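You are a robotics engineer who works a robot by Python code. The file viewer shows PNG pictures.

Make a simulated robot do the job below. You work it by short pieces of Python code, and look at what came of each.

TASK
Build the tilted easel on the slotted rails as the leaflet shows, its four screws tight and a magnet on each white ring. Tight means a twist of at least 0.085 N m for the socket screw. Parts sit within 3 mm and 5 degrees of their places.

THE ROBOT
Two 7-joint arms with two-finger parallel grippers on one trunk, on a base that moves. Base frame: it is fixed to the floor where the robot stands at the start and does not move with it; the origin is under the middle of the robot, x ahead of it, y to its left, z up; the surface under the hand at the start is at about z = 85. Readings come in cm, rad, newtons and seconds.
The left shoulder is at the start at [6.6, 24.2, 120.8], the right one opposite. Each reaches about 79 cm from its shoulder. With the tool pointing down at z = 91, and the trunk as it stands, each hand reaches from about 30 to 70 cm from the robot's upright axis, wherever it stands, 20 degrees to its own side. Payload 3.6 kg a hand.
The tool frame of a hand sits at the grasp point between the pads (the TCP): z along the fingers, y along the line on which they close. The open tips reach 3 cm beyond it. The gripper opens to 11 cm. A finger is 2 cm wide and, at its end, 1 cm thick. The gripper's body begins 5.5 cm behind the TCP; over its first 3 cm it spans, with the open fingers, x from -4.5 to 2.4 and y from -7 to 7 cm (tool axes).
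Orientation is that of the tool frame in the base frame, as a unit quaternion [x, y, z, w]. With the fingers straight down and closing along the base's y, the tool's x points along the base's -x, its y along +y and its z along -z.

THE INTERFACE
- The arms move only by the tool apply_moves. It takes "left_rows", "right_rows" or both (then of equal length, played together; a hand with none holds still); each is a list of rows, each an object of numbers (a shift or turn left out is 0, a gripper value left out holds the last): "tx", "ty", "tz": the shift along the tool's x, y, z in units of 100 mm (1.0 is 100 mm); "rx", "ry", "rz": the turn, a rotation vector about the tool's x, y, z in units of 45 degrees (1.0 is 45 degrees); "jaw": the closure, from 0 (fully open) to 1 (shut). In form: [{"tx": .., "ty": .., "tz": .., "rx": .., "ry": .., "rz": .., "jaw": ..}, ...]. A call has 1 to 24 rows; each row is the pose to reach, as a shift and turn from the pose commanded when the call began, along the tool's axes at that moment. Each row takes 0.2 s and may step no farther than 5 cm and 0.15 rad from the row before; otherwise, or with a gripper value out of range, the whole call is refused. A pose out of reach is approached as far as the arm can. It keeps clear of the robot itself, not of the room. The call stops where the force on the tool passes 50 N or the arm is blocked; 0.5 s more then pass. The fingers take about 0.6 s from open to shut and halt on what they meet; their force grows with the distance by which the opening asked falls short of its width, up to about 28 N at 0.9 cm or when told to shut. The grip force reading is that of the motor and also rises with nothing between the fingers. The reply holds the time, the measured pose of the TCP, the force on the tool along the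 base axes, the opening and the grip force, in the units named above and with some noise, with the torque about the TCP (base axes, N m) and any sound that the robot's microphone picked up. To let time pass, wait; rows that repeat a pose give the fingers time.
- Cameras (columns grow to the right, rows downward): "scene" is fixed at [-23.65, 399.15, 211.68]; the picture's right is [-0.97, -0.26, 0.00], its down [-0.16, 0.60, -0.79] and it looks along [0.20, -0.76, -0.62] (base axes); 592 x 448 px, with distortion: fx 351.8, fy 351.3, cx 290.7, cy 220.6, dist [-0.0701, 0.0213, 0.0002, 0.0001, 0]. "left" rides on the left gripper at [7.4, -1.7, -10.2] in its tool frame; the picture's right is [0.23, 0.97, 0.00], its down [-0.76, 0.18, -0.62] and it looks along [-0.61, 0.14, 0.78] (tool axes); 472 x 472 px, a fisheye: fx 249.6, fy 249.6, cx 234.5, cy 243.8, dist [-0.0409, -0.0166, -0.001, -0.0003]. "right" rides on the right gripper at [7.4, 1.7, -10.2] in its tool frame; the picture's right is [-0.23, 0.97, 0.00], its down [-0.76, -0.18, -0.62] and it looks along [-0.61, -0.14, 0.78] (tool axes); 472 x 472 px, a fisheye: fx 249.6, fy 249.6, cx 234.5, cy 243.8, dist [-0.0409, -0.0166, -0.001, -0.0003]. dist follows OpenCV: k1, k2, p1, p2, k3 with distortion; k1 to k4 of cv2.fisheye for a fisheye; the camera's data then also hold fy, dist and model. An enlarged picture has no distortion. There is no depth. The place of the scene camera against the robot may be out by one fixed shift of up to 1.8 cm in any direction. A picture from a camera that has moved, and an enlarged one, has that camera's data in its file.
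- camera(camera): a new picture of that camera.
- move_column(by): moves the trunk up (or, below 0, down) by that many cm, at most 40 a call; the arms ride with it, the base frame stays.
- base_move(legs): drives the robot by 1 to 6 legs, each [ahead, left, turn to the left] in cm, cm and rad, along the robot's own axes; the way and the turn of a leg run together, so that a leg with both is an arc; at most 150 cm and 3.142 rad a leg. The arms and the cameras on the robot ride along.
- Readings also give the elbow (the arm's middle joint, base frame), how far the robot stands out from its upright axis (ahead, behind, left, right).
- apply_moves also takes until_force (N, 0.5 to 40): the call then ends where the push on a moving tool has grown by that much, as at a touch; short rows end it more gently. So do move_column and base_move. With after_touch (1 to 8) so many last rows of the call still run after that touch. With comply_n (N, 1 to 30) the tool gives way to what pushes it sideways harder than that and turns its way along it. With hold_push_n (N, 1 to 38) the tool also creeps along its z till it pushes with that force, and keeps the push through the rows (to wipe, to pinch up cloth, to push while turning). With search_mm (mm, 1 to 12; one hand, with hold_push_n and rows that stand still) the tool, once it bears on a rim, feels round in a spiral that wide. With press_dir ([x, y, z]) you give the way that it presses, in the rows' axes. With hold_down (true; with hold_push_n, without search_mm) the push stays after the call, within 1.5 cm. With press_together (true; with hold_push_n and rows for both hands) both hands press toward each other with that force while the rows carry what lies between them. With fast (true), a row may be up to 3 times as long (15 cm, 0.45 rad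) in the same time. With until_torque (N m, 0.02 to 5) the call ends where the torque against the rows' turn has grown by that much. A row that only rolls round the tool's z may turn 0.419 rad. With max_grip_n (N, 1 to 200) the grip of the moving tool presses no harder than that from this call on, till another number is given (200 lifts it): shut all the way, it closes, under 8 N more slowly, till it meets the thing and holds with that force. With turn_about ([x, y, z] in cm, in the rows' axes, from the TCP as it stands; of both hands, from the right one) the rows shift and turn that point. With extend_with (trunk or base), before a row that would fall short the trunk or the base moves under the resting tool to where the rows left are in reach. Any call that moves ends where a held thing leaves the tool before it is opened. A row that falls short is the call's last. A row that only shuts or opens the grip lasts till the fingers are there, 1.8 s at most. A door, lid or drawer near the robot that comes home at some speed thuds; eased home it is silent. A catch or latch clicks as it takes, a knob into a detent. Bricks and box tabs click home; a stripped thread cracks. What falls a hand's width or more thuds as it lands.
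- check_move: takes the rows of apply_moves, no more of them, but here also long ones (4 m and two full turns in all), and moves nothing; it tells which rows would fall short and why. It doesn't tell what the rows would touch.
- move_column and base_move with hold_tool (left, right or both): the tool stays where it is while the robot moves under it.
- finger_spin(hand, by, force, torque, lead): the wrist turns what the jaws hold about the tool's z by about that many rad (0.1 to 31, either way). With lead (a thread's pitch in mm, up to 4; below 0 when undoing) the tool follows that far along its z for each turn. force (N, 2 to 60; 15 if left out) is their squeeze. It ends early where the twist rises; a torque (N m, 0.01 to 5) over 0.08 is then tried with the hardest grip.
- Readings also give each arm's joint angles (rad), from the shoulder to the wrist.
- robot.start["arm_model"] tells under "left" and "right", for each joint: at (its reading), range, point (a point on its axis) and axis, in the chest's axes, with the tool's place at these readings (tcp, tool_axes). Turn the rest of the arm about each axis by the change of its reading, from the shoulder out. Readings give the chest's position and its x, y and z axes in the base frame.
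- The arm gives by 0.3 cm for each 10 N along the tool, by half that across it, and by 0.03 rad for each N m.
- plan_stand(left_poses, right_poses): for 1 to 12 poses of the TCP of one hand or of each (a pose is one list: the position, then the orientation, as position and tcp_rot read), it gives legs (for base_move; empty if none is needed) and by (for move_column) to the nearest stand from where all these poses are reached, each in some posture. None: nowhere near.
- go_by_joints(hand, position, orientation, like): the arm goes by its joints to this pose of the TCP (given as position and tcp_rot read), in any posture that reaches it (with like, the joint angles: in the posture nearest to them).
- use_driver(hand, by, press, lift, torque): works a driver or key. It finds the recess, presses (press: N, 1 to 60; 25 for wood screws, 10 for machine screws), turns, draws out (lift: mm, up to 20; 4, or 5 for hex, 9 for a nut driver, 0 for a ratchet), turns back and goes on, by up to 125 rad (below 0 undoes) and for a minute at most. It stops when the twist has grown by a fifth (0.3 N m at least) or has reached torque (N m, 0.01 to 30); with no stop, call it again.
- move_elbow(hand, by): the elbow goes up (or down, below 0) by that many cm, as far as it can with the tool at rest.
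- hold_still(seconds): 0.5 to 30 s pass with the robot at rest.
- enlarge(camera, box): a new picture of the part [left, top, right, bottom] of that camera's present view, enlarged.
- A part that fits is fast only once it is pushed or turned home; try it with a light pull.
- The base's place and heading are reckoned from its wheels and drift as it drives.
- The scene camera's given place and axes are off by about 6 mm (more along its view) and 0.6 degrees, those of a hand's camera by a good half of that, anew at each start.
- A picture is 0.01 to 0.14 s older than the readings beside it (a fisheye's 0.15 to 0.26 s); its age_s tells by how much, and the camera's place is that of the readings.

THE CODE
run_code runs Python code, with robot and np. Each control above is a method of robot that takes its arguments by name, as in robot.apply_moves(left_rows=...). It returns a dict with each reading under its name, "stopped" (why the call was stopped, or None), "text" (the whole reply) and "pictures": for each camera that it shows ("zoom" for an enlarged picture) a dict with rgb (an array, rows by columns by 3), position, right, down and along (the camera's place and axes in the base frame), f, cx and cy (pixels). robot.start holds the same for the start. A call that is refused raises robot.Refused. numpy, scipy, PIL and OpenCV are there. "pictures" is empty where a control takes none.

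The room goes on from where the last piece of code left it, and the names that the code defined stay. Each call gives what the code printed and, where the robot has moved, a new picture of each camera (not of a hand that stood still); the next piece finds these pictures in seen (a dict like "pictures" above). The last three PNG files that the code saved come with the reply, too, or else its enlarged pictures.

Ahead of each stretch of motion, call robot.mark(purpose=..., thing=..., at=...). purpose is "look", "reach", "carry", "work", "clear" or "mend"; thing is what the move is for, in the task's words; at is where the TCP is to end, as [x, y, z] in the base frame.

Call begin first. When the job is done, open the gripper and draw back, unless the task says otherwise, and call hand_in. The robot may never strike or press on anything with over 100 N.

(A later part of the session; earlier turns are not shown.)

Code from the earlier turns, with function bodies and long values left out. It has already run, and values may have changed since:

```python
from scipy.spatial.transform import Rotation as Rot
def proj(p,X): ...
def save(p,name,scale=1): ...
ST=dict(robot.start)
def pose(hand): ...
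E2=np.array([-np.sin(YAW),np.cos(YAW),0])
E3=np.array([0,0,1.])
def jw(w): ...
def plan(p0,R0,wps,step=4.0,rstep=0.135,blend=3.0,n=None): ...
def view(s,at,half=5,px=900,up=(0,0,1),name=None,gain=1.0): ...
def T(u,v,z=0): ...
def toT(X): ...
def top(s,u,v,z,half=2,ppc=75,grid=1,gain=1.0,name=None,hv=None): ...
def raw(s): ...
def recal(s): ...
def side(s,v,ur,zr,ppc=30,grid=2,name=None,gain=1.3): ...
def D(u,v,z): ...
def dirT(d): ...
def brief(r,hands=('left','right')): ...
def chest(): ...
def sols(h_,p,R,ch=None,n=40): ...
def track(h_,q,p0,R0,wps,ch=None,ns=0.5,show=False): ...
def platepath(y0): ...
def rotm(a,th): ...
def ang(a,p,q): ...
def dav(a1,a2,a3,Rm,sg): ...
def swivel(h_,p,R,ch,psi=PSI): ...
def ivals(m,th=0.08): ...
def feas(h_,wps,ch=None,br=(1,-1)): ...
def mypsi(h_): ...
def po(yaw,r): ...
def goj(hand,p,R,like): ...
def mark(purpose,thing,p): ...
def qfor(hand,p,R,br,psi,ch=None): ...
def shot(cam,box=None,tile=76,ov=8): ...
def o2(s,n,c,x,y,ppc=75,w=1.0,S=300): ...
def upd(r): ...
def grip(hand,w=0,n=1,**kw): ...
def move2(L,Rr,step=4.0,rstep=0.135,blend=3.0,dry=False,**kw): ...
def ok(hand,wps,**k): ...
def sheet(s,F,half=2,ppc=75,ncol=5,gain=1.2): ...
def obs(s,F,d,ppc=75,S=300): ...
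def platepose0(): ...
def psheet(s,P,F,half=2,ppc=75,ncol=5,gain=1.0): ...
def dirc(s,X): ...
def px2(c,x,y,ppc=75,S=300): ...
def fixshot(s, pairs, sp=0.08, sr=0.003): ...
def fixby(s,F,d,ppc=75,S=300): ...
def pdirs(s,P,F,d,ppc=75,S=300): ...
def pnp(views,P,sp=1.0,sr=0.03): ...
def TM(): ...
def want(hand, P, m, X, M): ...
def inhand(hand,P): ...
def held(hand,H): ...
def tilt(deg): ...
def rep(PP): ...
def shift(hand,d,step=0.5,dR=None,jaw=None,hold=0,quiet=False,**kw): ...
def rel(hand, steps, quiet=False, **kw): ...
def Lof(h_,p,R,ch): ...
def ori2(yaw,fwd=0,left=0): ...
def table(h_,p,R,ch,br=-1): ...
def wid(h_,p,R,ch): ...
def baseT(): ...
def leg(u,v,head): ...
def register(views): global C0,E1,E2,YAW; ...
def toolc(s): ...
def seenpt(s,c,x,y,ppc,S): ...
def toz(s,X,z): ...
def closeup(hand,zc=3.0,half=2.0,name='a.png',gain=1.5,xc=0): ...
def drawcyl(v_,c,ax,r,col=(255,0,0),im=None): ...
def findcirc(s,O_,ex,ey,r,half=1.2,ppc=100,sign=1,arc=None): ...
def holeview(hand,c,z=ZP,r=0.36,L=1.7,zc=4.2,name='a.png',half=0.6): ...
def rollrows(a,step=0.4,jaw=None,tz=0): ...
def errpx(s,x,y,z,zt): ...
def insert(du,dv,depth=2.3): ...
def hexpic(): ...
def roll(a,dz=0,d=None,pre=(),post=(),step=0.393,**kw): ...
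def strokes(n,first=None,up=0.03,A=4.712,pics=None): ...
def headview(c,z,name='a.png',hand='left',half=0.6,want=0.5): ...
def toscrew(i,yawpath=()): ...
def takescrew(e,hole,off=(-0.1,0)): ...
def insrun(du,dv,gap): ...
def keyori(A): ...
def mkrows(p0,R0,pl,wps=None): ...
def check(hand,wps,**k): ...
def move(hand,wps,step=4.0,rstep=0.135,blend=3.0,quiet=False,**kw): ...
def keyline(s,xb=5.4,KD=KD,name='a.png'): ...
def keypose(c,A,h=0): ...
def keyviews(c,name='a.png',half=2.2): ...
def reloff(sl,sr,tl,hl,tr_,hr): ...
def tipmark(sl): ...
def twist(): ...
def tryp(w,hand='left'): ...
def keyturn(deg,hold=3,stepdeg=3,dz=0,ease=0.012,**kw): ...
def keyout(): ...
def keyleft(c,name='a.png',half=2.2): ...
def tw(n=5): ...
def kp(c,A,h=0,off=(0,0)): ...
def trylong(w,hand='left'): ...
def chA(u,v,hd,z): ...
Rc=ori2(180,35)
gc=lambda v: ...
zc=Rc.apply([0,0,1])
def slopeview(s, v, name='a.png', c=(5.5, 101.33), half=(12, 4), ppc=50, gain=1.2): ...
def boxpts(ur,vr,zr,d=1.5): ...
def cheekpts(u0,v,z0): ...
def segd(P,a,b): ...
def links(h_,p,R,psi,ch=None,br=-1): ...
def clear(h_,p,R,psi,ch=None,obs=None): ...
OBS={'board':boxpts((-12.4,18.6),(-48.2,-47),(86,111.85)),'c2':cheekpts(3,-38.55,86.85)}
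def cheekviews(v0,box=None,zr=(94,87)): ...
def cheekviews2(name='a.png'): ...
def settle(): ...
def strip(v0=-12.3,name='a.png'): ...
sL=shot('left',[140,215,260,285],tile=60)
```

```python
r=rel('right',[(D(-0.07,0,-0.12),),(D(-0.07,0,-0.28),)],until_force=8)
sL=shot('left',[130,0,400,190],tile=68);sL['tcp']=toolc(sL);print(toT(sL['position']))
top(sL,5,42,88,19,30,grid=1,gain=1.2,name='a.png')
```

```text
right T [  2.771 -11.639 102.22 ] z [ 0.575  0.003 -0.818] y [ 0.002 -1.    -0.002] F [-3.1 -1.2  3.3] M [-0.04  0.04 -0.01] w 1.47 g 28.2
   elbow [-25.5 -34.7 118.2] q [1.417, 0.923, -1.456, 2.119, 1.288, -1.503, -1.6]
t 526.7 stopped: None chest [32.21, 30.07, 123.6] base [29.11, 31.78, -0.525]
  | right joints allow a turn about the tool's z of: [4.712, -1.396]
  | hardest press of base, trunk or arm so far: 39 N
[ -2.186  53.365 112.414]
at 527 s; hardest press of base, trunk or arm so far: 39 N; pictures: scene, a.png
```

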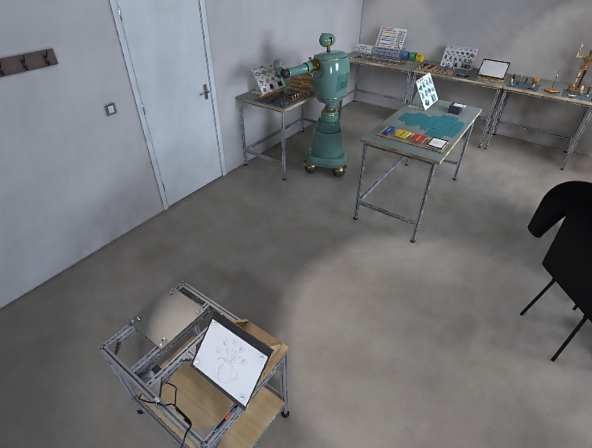

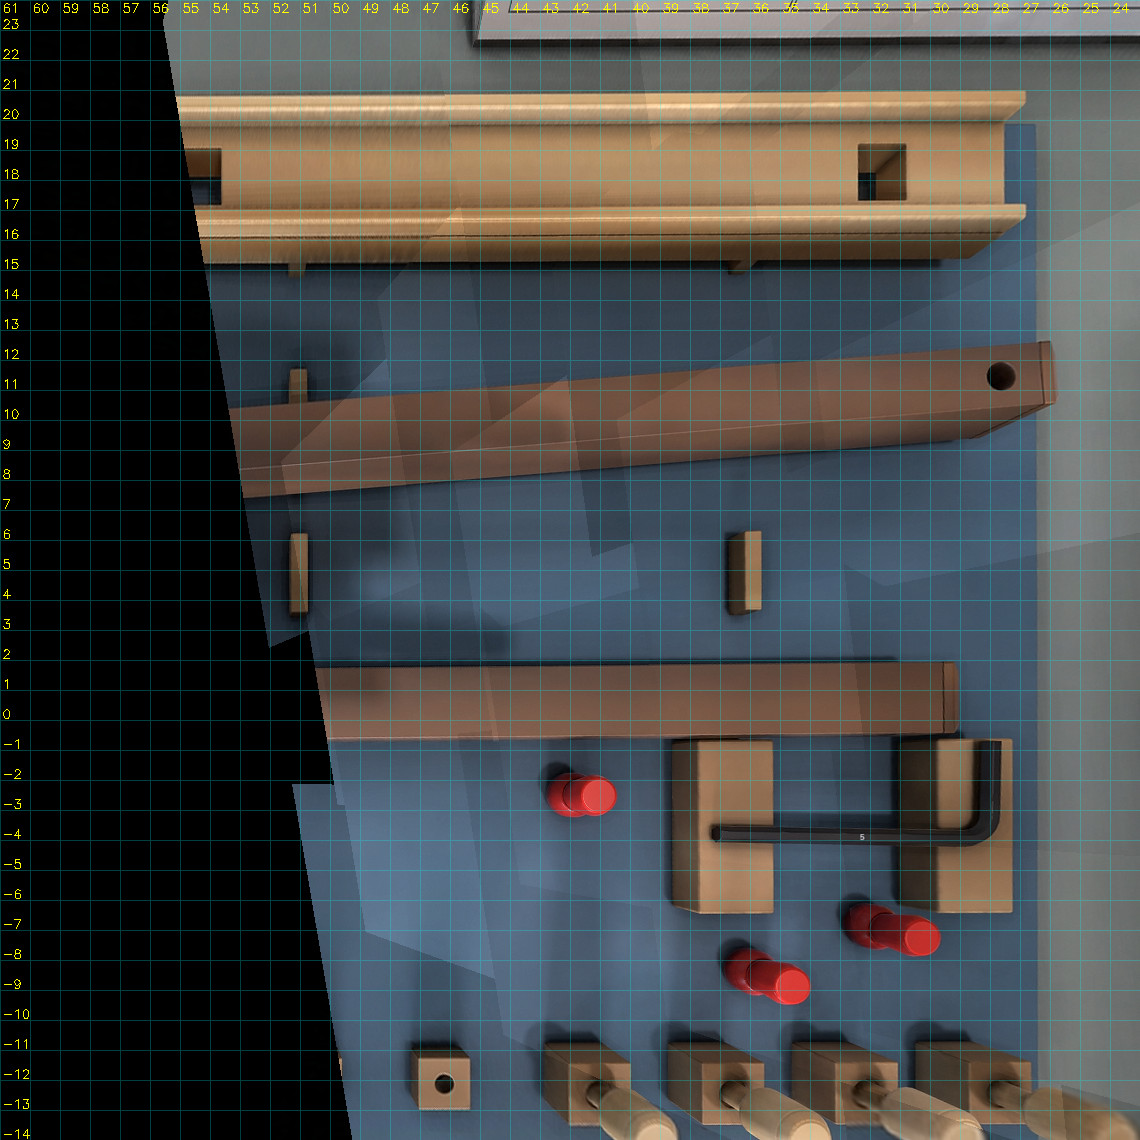

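```python
top(sL,10,42,88.9,17,40,grid=1,gain=1.2,name='a.png',hv=17)
TH=55
def Rbar(yaw=0,th=TH): return Rot.from_rotvec(E3*np.radians(yaw))*ori2(90,0,-th)
RA1=Rot.from_rotvec(-E2*np.pi/2)*Rbar()
print(dirT(Rbar().apply([0,0,1])),dirT(Rbar().apply([1,0,0])),dirT(RA1.apply([0,0,1])),dirT(RA1.apply([1,0,0])))
P=[(T(9,56,88.6),Rbar(4.7)),(T(9,56,95),Rbar(4.7)),(T(0,43,94.5),Rbar()),(T(0,15.5,94.5),Rbar()),(T(0.7,57,88.3),Rbar()),(T(5.5,44,101.3),RA1),(T(5.5,15.5,101.3),RA1)]
for dz in(0,-7):
    ch=chest();ch=(ch[0]+E3*dz,ch[1]);print(dz);feas('left',P,ch)
table('left',*P[0],ch);table('left',*P[3],ch);table('left',*P[6],ch)
```

```text
[ 0.    -0.819 -0.574] [-0.    -0.574  0.819] [ 0.574 -0.819 -0.   ] [-0.819 -0.574 -0.   ]
0
[ 9. 56. 89.] L58  +1:[(20, 140)][-1.5  1.8 -2.5]  -1:[(-10, 75), (125, 140)][ 2.3 -2.3  2.1]
[ 9. 56. 95.] L56  +1:[(25, 130)][-1.6  1.9 -2.3]  -1:[(10, 70), (125, 130)][ 2.4 -2.4  2.4]
[ 0. 43. 94.] L43  +1:[(20, 115)][-2.   1.9 -1.9]  -1:[(20, 100)][ 2.3 -1.9  2.5]
[ 0. 16. 94.] L39  +1:[(10, 130)][-2.2  1.3 -1.1]  -1:[(-20, 115), (125, 130)][ 2.1 -0.3  2.3]
[ 1. 57. 88.] L54  +1:[(30, 135)][-1.6  1.9 -2.5]  -1:[(20, 80), (135, 135)][ 2.5 -2.4  2.3]
[  5.  44. 101.] L42  +1:[(-25, -5), (60, 115)][-0.   0.7  2.3]  -1:[(-35, 60), (95, 115)][ 2.2 -1.6  0.9]
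[  6.  16. 101.] L37  +1:[(-10, 45), (60, 125)][-2.2  0.6 -2.5]  -1:[(-20, 60), (70, 125)][ 1.3 -0.8  0.9]
-7
[ 9. 56. 89.] L56  +1:[(25, 130)][-1.6  1.9 -2.3]  -1:[(15, 70), (125, 130)][ 2.5 -2.4  2.4]
[ 9. 56. 95.] L54  +1:[(25, 115)][-1.6  1.9 -2.2]  -1:[(20, 65)][ 2.6 -2.5  2.7]
[ 0. 43. 94.] L41  +1:[(20, 100)][-2.2  2.2 -1.9]  -1:[(30, 95)][ 2.5 -1.9  2.6]
[ 0. 16. 94.] L37  +1:[(-15, -15), (15, 125)][-2.4  1.6 -1.1]  -1:[(70, 115), (125, 125)][ 2.2 -0.3  2.4]
[ 1. 57. 88.] L51  +1:[(30, 115)][-1.6  1.9 -2.4]  -1:[(30, 75)][ 2.7 -2.3  2.4]
[  5.  44. 101.] L38  +1:[(-25, -25), (75, 100)][-0.   0.6  2.4]  -1:[(-35, 65), (95, 100)][ 2.2 -1.9  1.2]
[  6.  16. 101.] L34  +1:[(-20, 45), (70, 125)][-2.5  1.  -2.5]  -1:[(-20, 65), (85, 125)][ 1.2 -1.1  1.2]
0 [ 0.68  0.58  0.59  0.99  2.63 -3.14  3.  ] -1.0
20 [ 0.59  0.72  0.33  0.99  2.43 -2.57  2.54] 0.29
40 [ 0.55  0.87  0.06  0.99  2.5  -2.25  2.31] 0.36
60 [ 0.58  1.03 -0.28  0.99  2.65 -1.99  2.11] 0.21
80 [ 0.75  1.17 -0.75  0.99  2.86 -1.79  1.92] 0.01
100 [ 1.15  1.25 -1.43  0.99  3.12 -1.64  1.72] -0.25
120 [ 1.61  1.21 -2.18  0.99 -2.86 -1.57  1.52] 0.01
140 [ 1.86  1.08 -2.72  0.99 -2.51 -1.57  1.35] -0.15
160 [ 1.93  0.93 -3.09  0.99 -2.13 -1.64  1.21] -0.52
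180 [ 1.91  0.77  2.9   0.99 -1.75 -1.79  1.14] -0.34
0 [ 0.42 -0.03 -0.06  2.02  1.83 -2.33 -3.1 ] -0.1
20 [ 0.46  0.25 -0.27  2.02  1.77 -1.91  3.09] -0.09
40 [ 0.58  0.52 -0.51  2.02  1.76 -1.53  3.02] -0.02
60 [ 0.8   0.74 -0.85  2.02  1.77 -1.15  2.95] 0.05
80 [ 1.17  0.88 -1.32  2.02  1.82 -0.79  2.86] 0.15
100 [ 1.61  0.87 -1.86  2.02  1.99 -0.44  2.66] 0.34
120 [ 1.97  0.73 -2.32  2.02  2.96 -0.17  1.7 ] -0.09
140 [ 2.18  0.5  -2.65  2.02 -1.88 -0.37  0.5 ] -0.08
160 [ 2.29  0.23 -2.89  2.02 -1.47 -0.72  0.43] -0.32
180 [ 2.33 -0.05 -3.1   2.02 -1.19 -1.08  0.53] -0.53
0 [ 0.19 -0.02 -0.1   2.16  1.21 -1.09  1.19] 0.35
20 [ 0.25  0.27 -0.29  2.16  1.08 -0.79  1.37] 0.35
40 [ 0.38  0.54 -0.53  2.16  0.79 -0.53  1.73] 0.35
60 [ 0.62  0.77 -0.86  2.16  0.17 -0.39  2.48] 0.35
80 [ 1.02  0.91 -1.35  2.16 -0.46 -0.49 -2.93] 0.07
100 [ 1.49  0.89 -1.91  2.16 -0.66 -0.74 -2.39] 0.35
120 [ 1.86  0.73 -2.36  2.16 -0.64 -1.03 -2.01] 0.21
140 [ 2.07  0.49 -2.67  2.16 -0.52 -1.34 -1.68] -0.1
160 [ 2.18  0.21 -2.89  2.16 -0.32 -1.65 -1.34] -0.32
180 [ 2.23 -0.08 -3.08  2.16 -0.06 -1.94 -0.97] -0.51
at 527 s; hardest press of base, trunk or arm so far: 39 N; pictures: a.png
```

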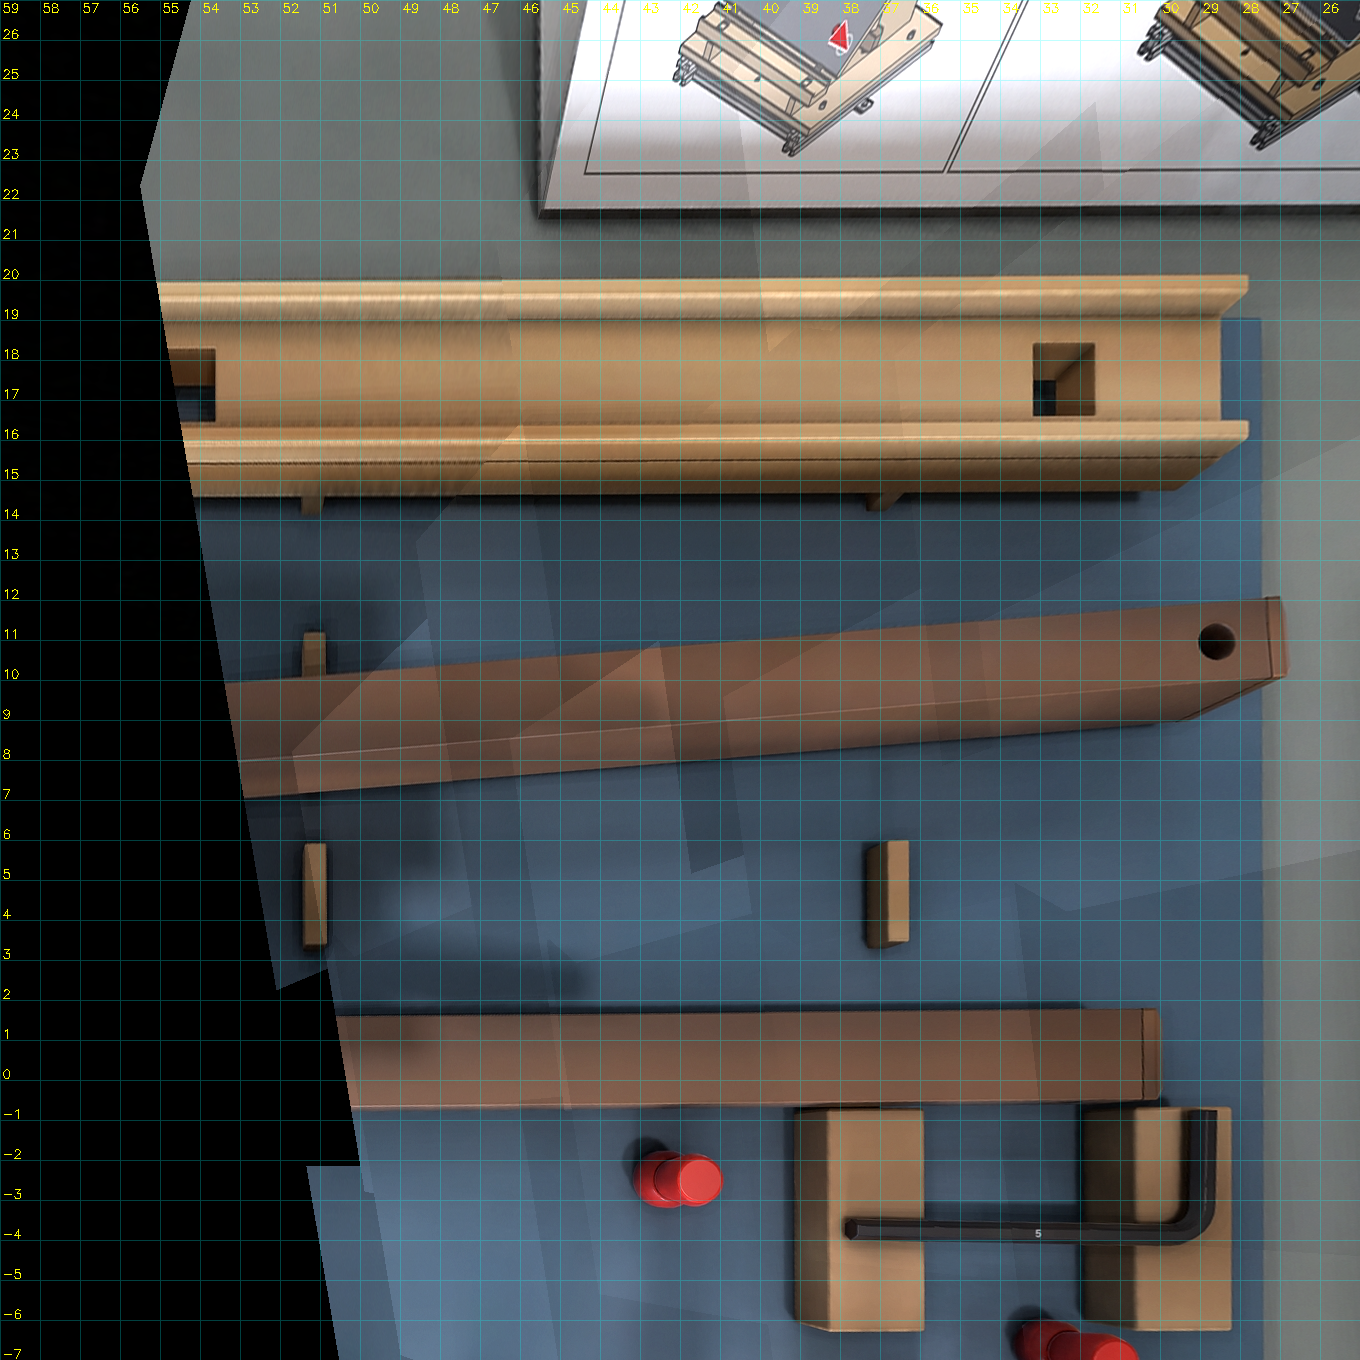

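```python
OBS={'board':OBS['board'],'c1':cheekpts(0,11.5,89.25),'c2':cheekpts(0,-11.5,89.25)}
p0,R0=pose('right');RW=ori2(180,45)
WR=[(p0-zc*6.5,Rc),(T(-8,2.5,106),RW)]
RB=Rbar(4.7);zb=RB.apply([0,0,1]);gB=T(8.65,56.0,89.0)
WL=[(T(3,50,105),ori2(0,15,-35),jw(4.5)),(gB-zb*3+E3*3.5,RB,jw(4.0))]
feas('right',WR,br=(-1,));feas('left',WL,br=(-1,));move2(WL,WR,dry=True);print(mypsi('left'))
tryp(WL+[(gB,RB)])
```

```text
[ -1. -12. 108.] L30  -1:[(30, 125)][ 1.7 -2.6 -1.5]
[ -8.   2. 106.] L24  -1:[]
[  3.  50. 105.] L40  -1:[(20, 85), (185, 195)][ 2.3 -1.8  0.9]
[ 8. 58. 94.] L57  -1:[(15, 70), (125, 135)][ 2.4 -2.4  2.3]
27 left hand would fall short: row 22, 23, 24 (row 22: joint 6, 7 at its end (1 is at the shoulder); short by 0.3 cm and 0.698 rad; another posture of the arm reaches the last pose; with extend_with the robot looks for a place from which the rows are in reach)
right hand would fall short: row 22, 23, 24 (row 22: joint 4 at its end (1 is at the shoulder); short by 0.5 cm and 0.0 rad; the last pose is in reach with the trunk moved by 5.0 cm; with extend_with the robot looks for a place from which the rows are in reach)
85.0
24 left hand would fall short: row 22, 23, 24 (row 22: joint 6, 7 at its end (1 is at the shoulder); short by 0.4 cm and 0.611 rad; another posture of the arm reaches the last pose; with extend_with the robot looks for a place from which the rows are in reach) ('AT', array([ 8.341, 58.114, 94.14 ]), array([ 0.063, -0.812, -0.58 ]))
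at 527 s; hardest press of base, trunk or arm so far: 39 N; pictures: scene
```

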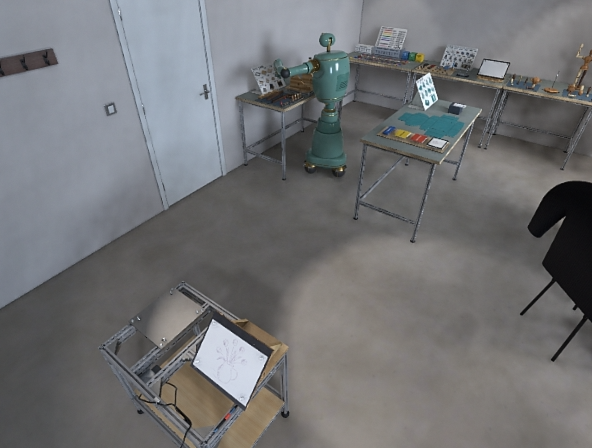

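```python
RW=ori2(180,38);WR=[(p0-zc*6.5,Rc),(T(-3.5,2.5,107),RW)];feas('right',WR,br=(-1,));tryp(WR,'right')
pre=(gB-zb*3+E3*3.5,RB,jw(4.0))
tail=[(gB,RB),(gB+E3*6,RB),(T(0,44,94.5),Rbar()),(T(0,15.5,94.5),Rbar())]
for mid in([(T(3,50,105),ori2(0,15,-35))],[(T(6,52,103),ori2(-30,20,-30)),(T(8,56,97),ori2(40,10,-35))],[(T(0,44,105),ori2(0,10,-25)),(T(2,46,100),ori2(90,5,-30))],[(T(8,55,100),ori2(-60,10,-20)),(T(8,55,97),ori2(90,0,-25))]):
    tryp(mid+[pre]);_,_,Q=track('left',np.array(ST['left_joint angles']),*pose('left'),mid+[pre]);print(Q[-1].round(2))
```

```text
[ -1. -12. 108.] L30  -1:[(30, 125)][ 1.7 -2.6 -1.5]
[ -4.   2. 107.] L29  -1:[(55, 155)][ 1.6 -2.7 -0.9]
6 every row is in reach 
24 left hand would fall short: row 22, 23, 24 (row 22: joint 6, 7 at its end (1 is at the shoulder); short by 0.3 cm and 0.698 rad; another posture of the arm reaches the last pose; with extend_with the robot looks for a place from which the rows are in reach) ('AT', array([ 7.89 , 57.582, 95.327]), array([ 0.052, -0.794, -0.606]))
[ 0.59  0.88  0.04  0.85  2.51 -2.3   2.23]
24 left hand would fall short: row 22, 23, 24 (row 22: joint 6, 7 at its end (1 is at the shoulder); short by 0.2 cm and 0.75 rad; another posture of the arm reaches the last pose; with extend_with the robot looks for a place from which the rows are in reach) ('AT', array([ 8.371, 58.027, 94.7  ]), array([ 0.054, -0.78 , -0.623]))
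[ 0.59  0.88  0.05  0.85  2.5  -2.31  2.23]
24 left hand would fall short: row 21, 22, 23, 24 (row 21: joint 6, 7 at its end (1 is at the shoulder); short by 0.2 cm and 0.07 rad; another posture of the arm reaches the last pose; with extend_with the robot looks for a place from which the rows are in reach) ('AT', array([ 2.719, 47.395, 99.367]), array([ 0.072, -0.541, -0.838]))
[ 0.62  1.02 -0.31  0.85  2.68 -2.07  2.05]
24 left hand would fall short: row 20, 21, 22, 23, 24 (row 20: joint 6, 7 at its end (1 is at the shoulder); short by 0.1 cm and 0.419 rad; another posture of the arm reaches the last pose; with extend_with the robot looks for a place from which the rows are in r ('AT', array([ 8.   , 55.   , 97.108]), array([-0.002, -0.415, -0.91 ]))
[ 0.61  1.   -0.25  0.85  2.65 -2.1   2.08]
at 527 s; hardest press of base, trunk or arm so far: 39 N; pictures: scene
```

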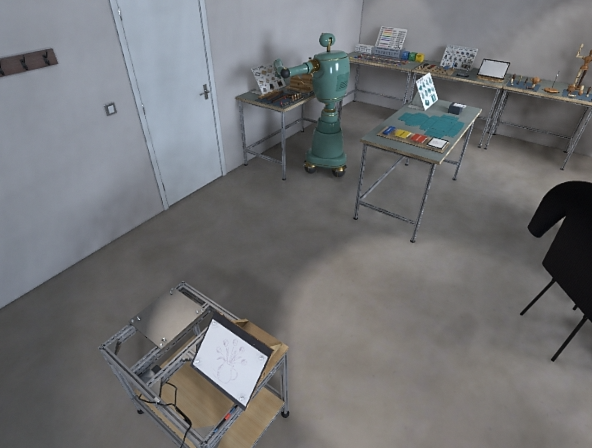

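```python
import re
def tryp(w,hand='left'):
    p0,R0=pose(hand);pl=plan(p0,R0,w,4.0,0.135,3.0);n=len(pl)
    if len(pl)>24: pl=[pl[int(round(i))] for i in np.linspace(0,len(pl)-1,24)]
    t=robot.check_move(**{hand+'_rows':mkrows(p0,R0,pl)})['text'];m=re.search(r'row (\d+):',t)
    print(n,t[:260], ('AT',toT(pl[int(m.group(1))-1][0]),dirT(pl[int(m.group(1))-1][1].apply([0,0,1]))) if m else '')
WL=[(T(4,51,104),ori2(0,15,-35),jw(4.5)),pre]
tryp(WL);tryp(WL+tail)
```

```text
27 every row is in reach 
39 every row is in reach
at 527 s; hardest press of base, trunk or arm so far: 39 N; pictures: scene
```

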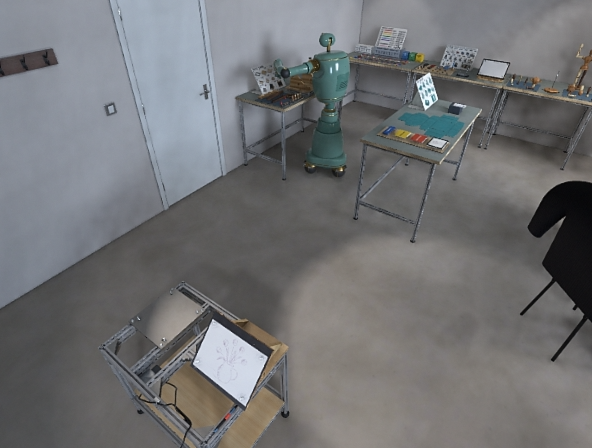

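```python
mark('clear','second cheek',WR[0][0]);grip('right',3.5)
mark('reach','upright dark bar',gB)
move2(WL,WR);settle();print(mypsi('left'))
sL=shot('left',[170,0,330,290],tile=75);sL['tcp']=toolc(sL);print(toT(sL['tcp'][0]),toT(sL['position']))
im=top(sL,9.5,43,88.9,5,42,grid=1,gain=1.3,hv=17);save(im,'a.png')
```

```text
right T [  2.958 -11.622 102.17 ] z [ 0.572  0.002 -0.82 ] y [ 0.    -1.    -0.002] F [ 1.  -0.3 -0.6] M [0.   0.   0.01] w 3.46 g 0.1
   elbow [-25.5 -34.7 118.2] q [1.419, 0.922, -1.456, 2.117, 1.293, -1.504, -1.6]
t 527.6 stopped: None chest [32.32, 29.85, 123.49] base [29.11, 31.78, -0.525]
  | right joints allow a turn about the tool's z of: [4.712, -1.396]
  | hardest press of base, trunk or arm so far: 39 N
left T [ 8.528 58.337 94.2  ] z [ 0.07  -0.817 -0.572] y [-0.996 -0.084 -0.001] F [-0.4  0.3 -0.4] M [ 0.02  0.01 -0.04] w 4.01 g 0.0
   elbow [-19.1  64.6 113. ] q [0.742, 1.147, -0.723, 0.873, 2.88, -1.883, 1.885]
right T [ -3.45    2.387 106.66 ] z [ 0.619 -0.003 -0.785] y [-0.002 -1.     0.001] F [ 0.5  0.4 -0.8] M [ 0.02 -0.02  0.03] w 3.46 g 0.1
   elbow [-16.4 -26.5 121.6] q [1.614, 0.539, -1.574, 2.339, 1.491, -1.979, -0.876]
t 534.0 stopped: None chest [32.33, 29.86, 123.49] base [29.11, 31.78, -0.525]
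  | left joints allow a turn about the tool's z of: [5.585, -1.047]
  | right joints allow a turn about the tool's z of: [3.84, -2.094]
  | hardest press of base, trunk or arm so far: 39 N
80.0
[ 8.584 58.352 94.15 ] [ 10.284  62.71  106.52 ]
at 534 s; hardest press of base, trunk or arm so far: 39 N; pictures: scene, right, left, a.png
```

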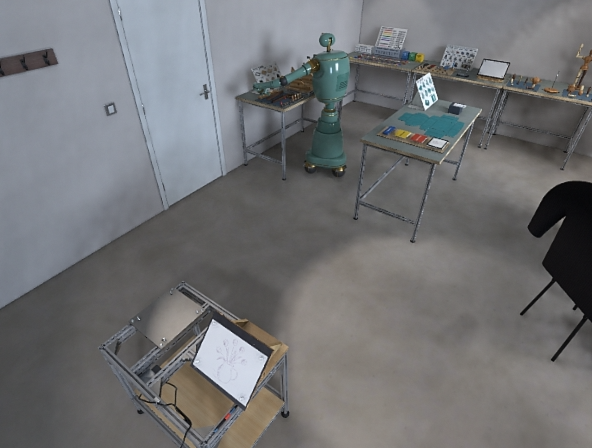

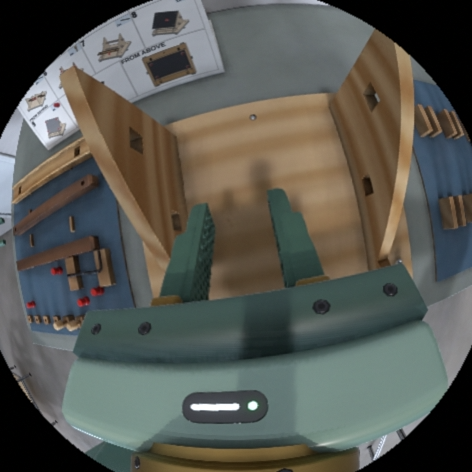

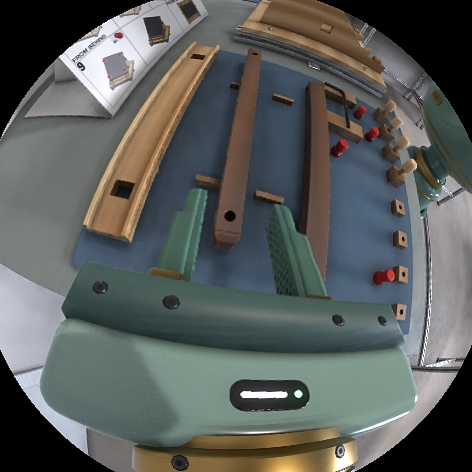

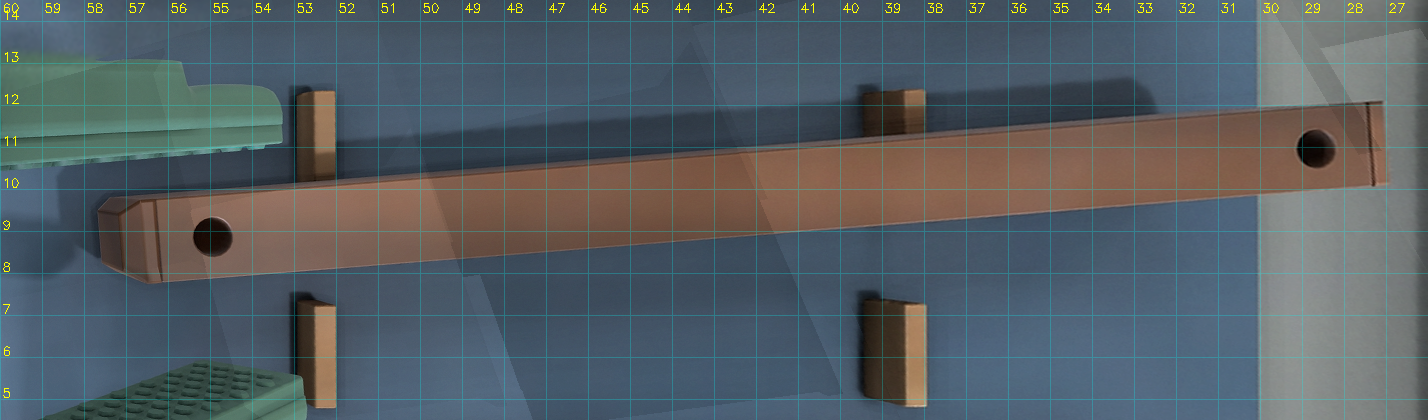

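```python
p0,R0=pose('left');gB=T(8.79,55.9,88.55);pt=p0+gB-sL['tcp'][0];RB=Rbar(4.6)
move('left',[(pt+E3*1.0+D(0,0.3,0),RB,jw(3.4)),(pt,RB,jw(3.4))],step=2.5,quiet=True)
grip('left',0)
s0=shot('left',[200,0,310,290],tile=75);s0['tcp']=toolc(s0);print(toT(s0['tcp'][0]),toT(s0['position']))
a=top(s0,9.8,42,88.9,2.5,45,grid=1,gain=1.3,hv=16)
mark('carry','upright dark bar',T(0,15.5,94.55))
r=rel('left',[(E3*z,) for z in(0.5,1.2,2.0,2.0,2.0,2.0)]);print(ST['left_mean force'])
s1=shot('left',[200,0,310,290],tile=75);s1['tcp']=toolc(s1);print(toT(s1['tcp'][0]))
b=top(s1,9.8,42,88.9+s1['tcp'][0][2]-s0['tcp'][0][2],2.5,45,grid=1,gain=1.3,hv=16);save(np.vstack([a,b]),'a.png')
```

```text
left T [ 8.673 56.093 88.76 ] z [ 0.066 -0.816 -0.575] y [-0.997 -0.082  0.001] F [-0.5  0.1  0.1] M [-0.01  0.03  0.01] w 1.97 g 28.2
   elbow [-18.2  61.7 108.8] q [0.639, 0.981, -0.508, 0.789, 2.674, -1.883, 1.85]
t 536.2 stopped: None chest [32.33, 29.87, 123.53] base [29.11, 31.78, -0.525]
  | left joints allow a turn about the tool's z of: [5.411, -1.222]
  | hardest press of base, trunk or arm so far: 39 N
[ 8.9   55.981 88.648] [ 10.608  60.33  101.02 ]
left T [ 8.8   56.066 90.62 ] z [ 0.065 -0.818 -0.571] y [-0.997 -0.083  0.005] F [ 0.3 -0.1 -0.9] M [ 0.14 -0.   -0.01] w 1.96 g 28.2
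   elbow [-19.3  62.6 108.6] q [0.593, 0.986, -0.38, 0.862, 2.637, -1.934, 1.948]
t 537.5 stopped: None chest [32.34, 29.86, 123.48] base [29.11, 31.78, -0.525]
  | left joints allow a turn about the tool's z of: [5.585, -1.222]
  | hardest press of base, trunk or arm so far: 39 N
[-0.04, -0.09, -0.85]
[ 8.758 55.932 90.609]
at 538 s; hardest press of base, trunk or arm so far: 39 N; pictures: scene, left, a.png
```

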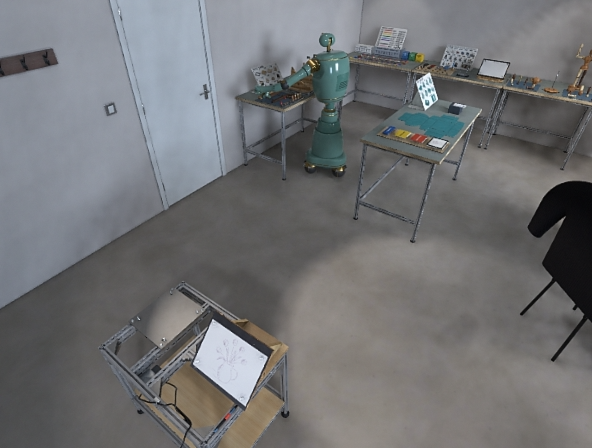

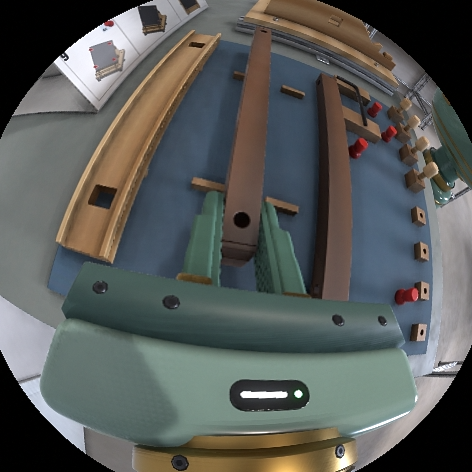

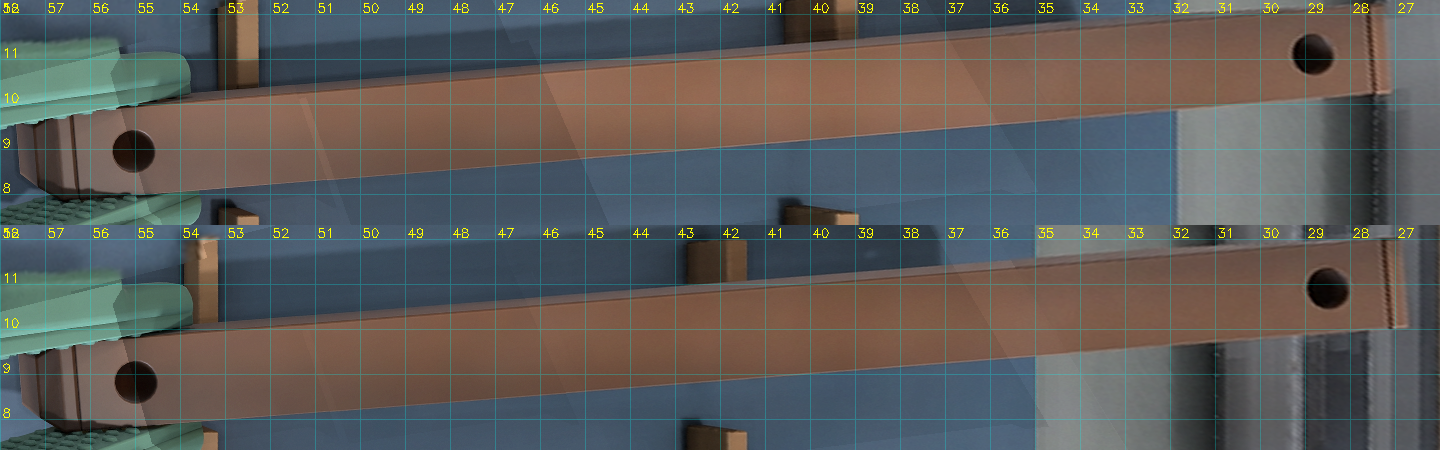

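```python
p,R=s0['tcp'];hA=R.inv().apply(T(8.96,55.05,88.9)-p);hB=R.inv().apply(T(11.12,28.85,88.9)-p);upB=R.inv().apply(E3)
def barpose(u,vtail,ztop,hA=hA,hB=hB,up=upB,U=E3):
    Rr=Rot.align_vectors([-E2,U],[(hB-hA)/np.linalg.norm(hB-hA),up],weights=[100,1])[0];return T(u,vtail,ztop)-Rr.apply(hA),Rr
LH=np.linalg.norm(hB-hA);print(LH)
ph_,Rh_=barpose(0,13.3+2.2+LH,94.95);print(toT(ph_))
p0,R0=pose('left');w=[(p0+E3*3.5,R0),(ph_+D(0.5,3,0.3),Rh_),(ph_,Rh_)];tryp(w)
move('left',w,step=3.5);settle()
def barview(v0=12.25,c=(0,93.75),name='a.png'):
    b=dict(robot.camera(camera='left')['pictures']['left']);b['cam']='left';raw(b);recal(b);q=proj(b,T(c[0],v0,c[1]))
    s=shot('left',[q[0]-38,max(0,q[1]-38),q[0]+38,max(0,q[1]-38)+76],tile=76);s['tcp']=toolc(s);print(q,toT(s['tcp'][0]),toT(s['position']))
    return s
s=barview();side(s,12.25,(4,-4),(97.5,89),110,0.5,'a.png')
```

```text
26.288887386118112
[ 0.016 42.722 94.698]
6 every row is in reach 
left T [-0.007 42.475 94.67 ] z [ 0.004 -0.818 -0.575] y [-1.    -0.001 -0.005] F [ 0.1 -0.6 -0.6] M [0.1  0.03 0.03] w 1.96 g 27.6
   elbow [-27.   67.3 111.4] q [0.063, 1.204, -0.206, 1.766, 2.499, -1.332, 2.053]
t 539.3 stopped: None chest [32.35, 29.86, 123.45] base [29.11, 31.78, -0.525]
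  | left joints allow a turn about the tool's z of: [6.109, -1.047]
  | hardest press of base, trunk or arm so far: 39 N
[261.929  30.884] [ 0.07  42.397 94.62 ] [  2.051  46.601 107.003]
at 540 s; hardest press of base, trunk or arm so far: 39 N; pictures: scene, left, a.png
```

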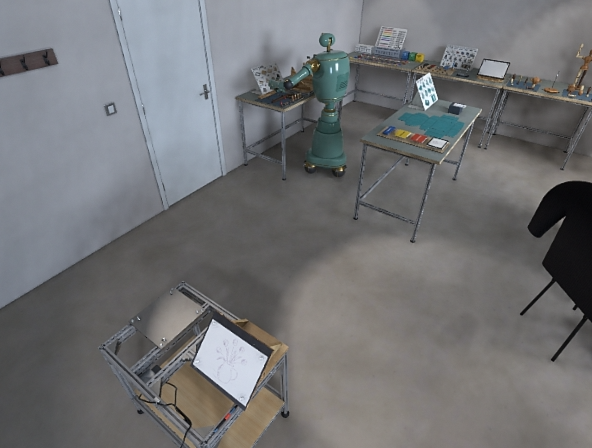

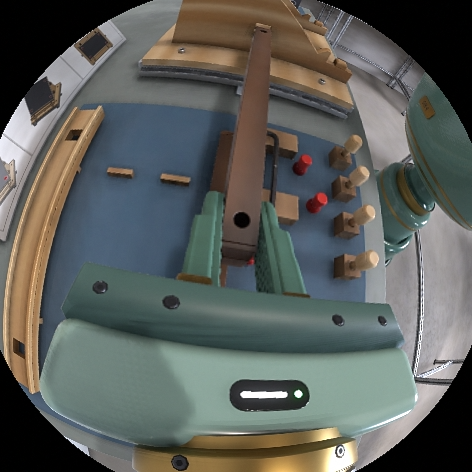

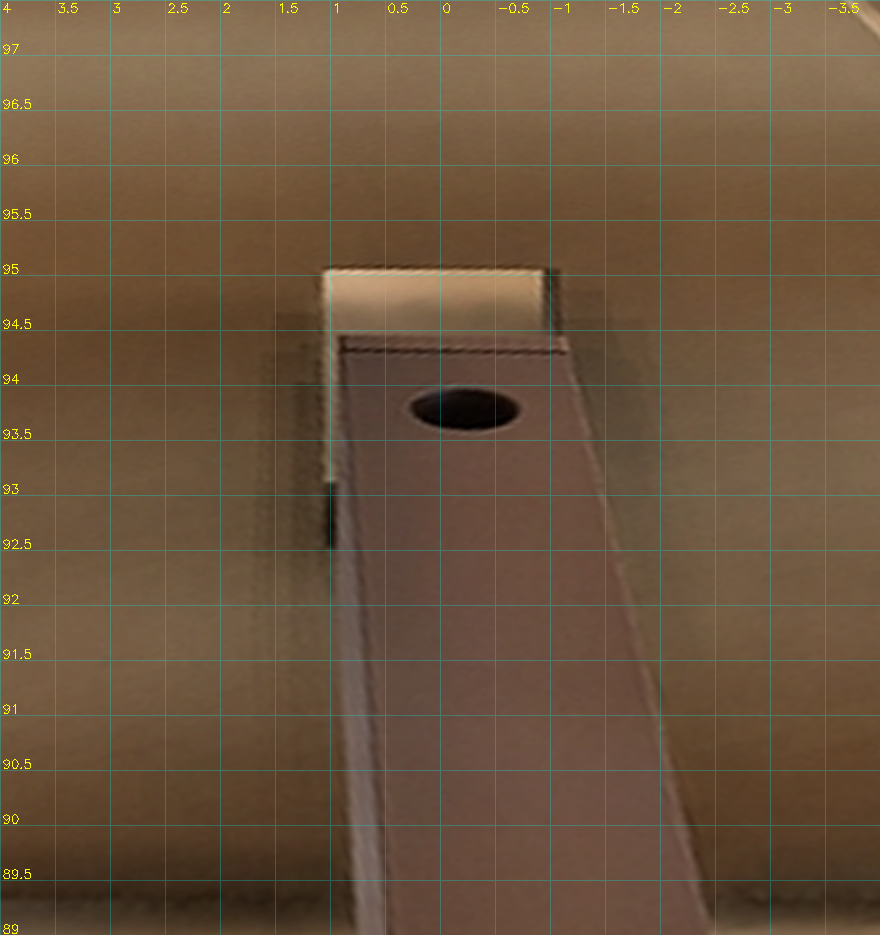

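```python
mark('work','upright dark bar',T(0,15.5,94.6))
r=rel('left',[(D(0,-d,0.05),) for d in(0.6,1.5,3,5,7.5,10,12)],until_force=4)
def watch(name='a.png'):
    s=shot('right',[20,30,450,290],tile=108);save(view(s,T(4,0,95),17,1100,gain=1.3)['rgb'],name);return s
sR=watch()
```

```text
left T [-0.139 30.684 94.43 ] z [ 0.009 -0.822 -0.57 ] y [-1.    -0.007 -0.006] F [ 0.6  1.  -0.3] M [-0.04  0.    0.23] w 1.96 g 28.1
   elbow [-23.6  63.5 106.5] q [0.318, 1.011, -0.464, 1.943, 2.119, -1.173, 2.372]
t 545.0 stopped: None chest [32.35, 29.85, 123.45] base [29.11, 31.78, -0.525]
  | left joints allow a turn about the tool's z of: [6.109, -0.698]
  | hardest press of base, trunk or arm so far: 39 N
at 545 s; hardest press of base, trunk or arm so far: 39 N; pictures: scene, left, a.png
```

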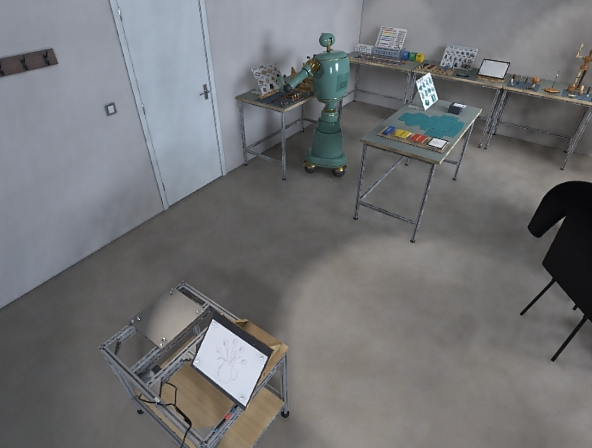

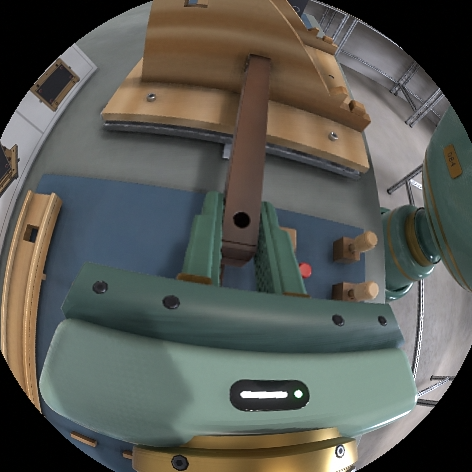

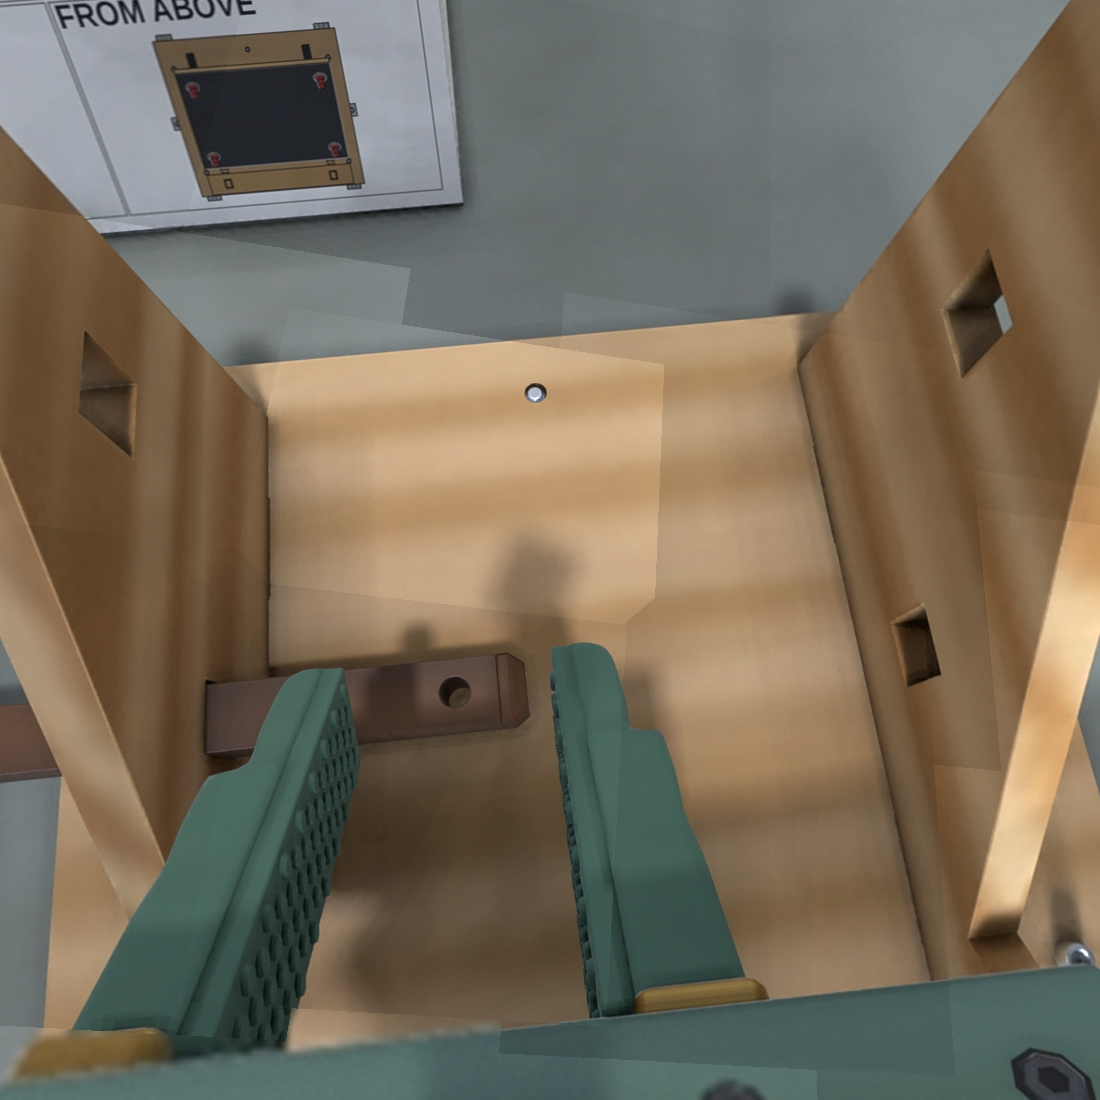

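```python
def barline(s,u0,z0,name='a.png'):
    a=top(s,u0,0,z0,2.2,50,grid=1,gain=1.5,hv=15)
    b=np.hstack([side(s,10.75,(u0+3.4,u0-3.4),(z0+2,z0-4.5),110,0.5),side(s,-10.75,(u0+3.4,u0-3.4),(z0+2,z0-4.5),110,0.5)])
    W=min(a.shape[1],b.shape[1]);save(np.vstack([a[:,:W],np.clip(b[:,:W]*1.3,0,255).astype(np.uint8)]),name);print(toT(s['position']))
sR=shot('right',[130,150,400,260],tile=68);barline(sR,0,94.98)
```

```text
[ -3.759   0.786 119.532]
at 545 s; hardest press of base, trunk or arm so far: 39 N; pictures: a.png
```

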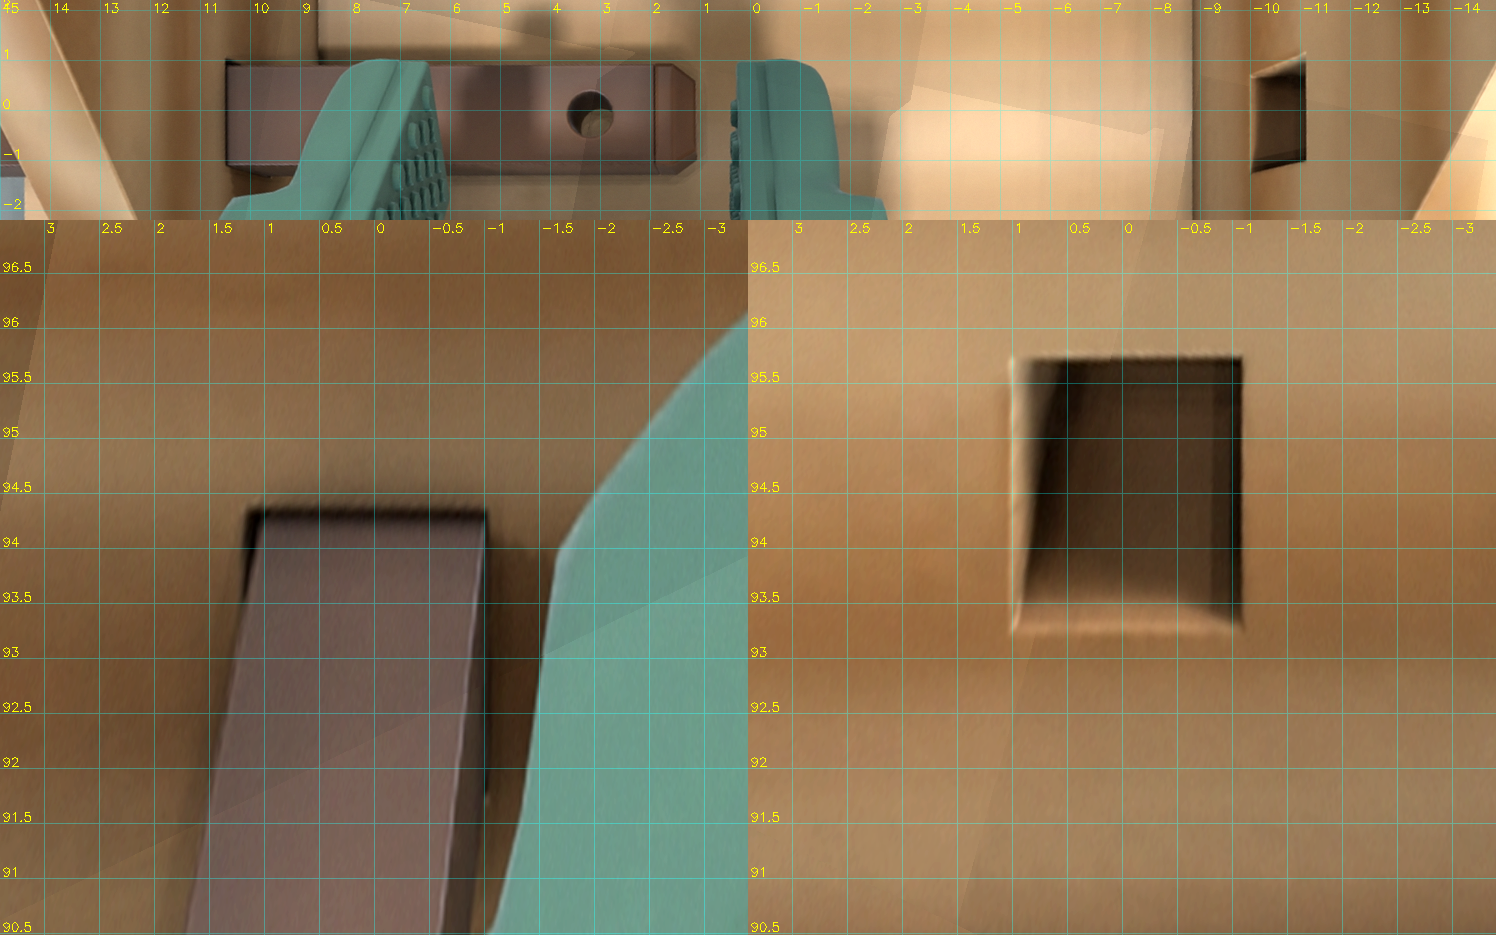

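```python
r=rel('left',[(D(a,-d,z),) for a,d,z in((0.12,1.5,0.12),(0.16,5,0.16),(0.18,9,0.18),(0.18,11,0.18),(0.18,12.5,0.18),(0.18,14,0.18),(0.18,14.8,0.18))],until_force=4.5)
sR=shot('right',[130,150,440,260],tile=78);barline(sR,0,94.98)
s=shot('left',[180,120,310,280],tile=80);s['tcp']=toolc(s);top(s,0,14,94.98,4,100,grid=0.5,gain=1.3,name='b.png');print(toT(s['tcp'][0]))
```

```text
left T [-0.026 15.82  94.63 ] z [ 0.004 -0.818 -0.575] y [-1.    -0.001 -0.005] F [-0.1 -0.4 -1.6] M [0.16 0.01 0.02] w 1.96 g 28.4
   elbow [-17.9  53.8 101. ] q [0.571, 0.648, -0.726, 1.93, 1.691, -1.185, 2.772]
t 551.4 stopped: None chest [32.33, 29.85, 123.48] base [29.11, 31.78, -0.525]
  | left joints allow a turn about the tool's z of: [5.76, -0.175]
  | hardest press of base, trunk or arm so far: 39 N
[ -3.768   0.782 119.543]
[ 0.098 15.824 94.664]
at 551 s; hardest press of base, trunk or arm so far: 39 N; pictures: scene, left, a.png, b.png
```

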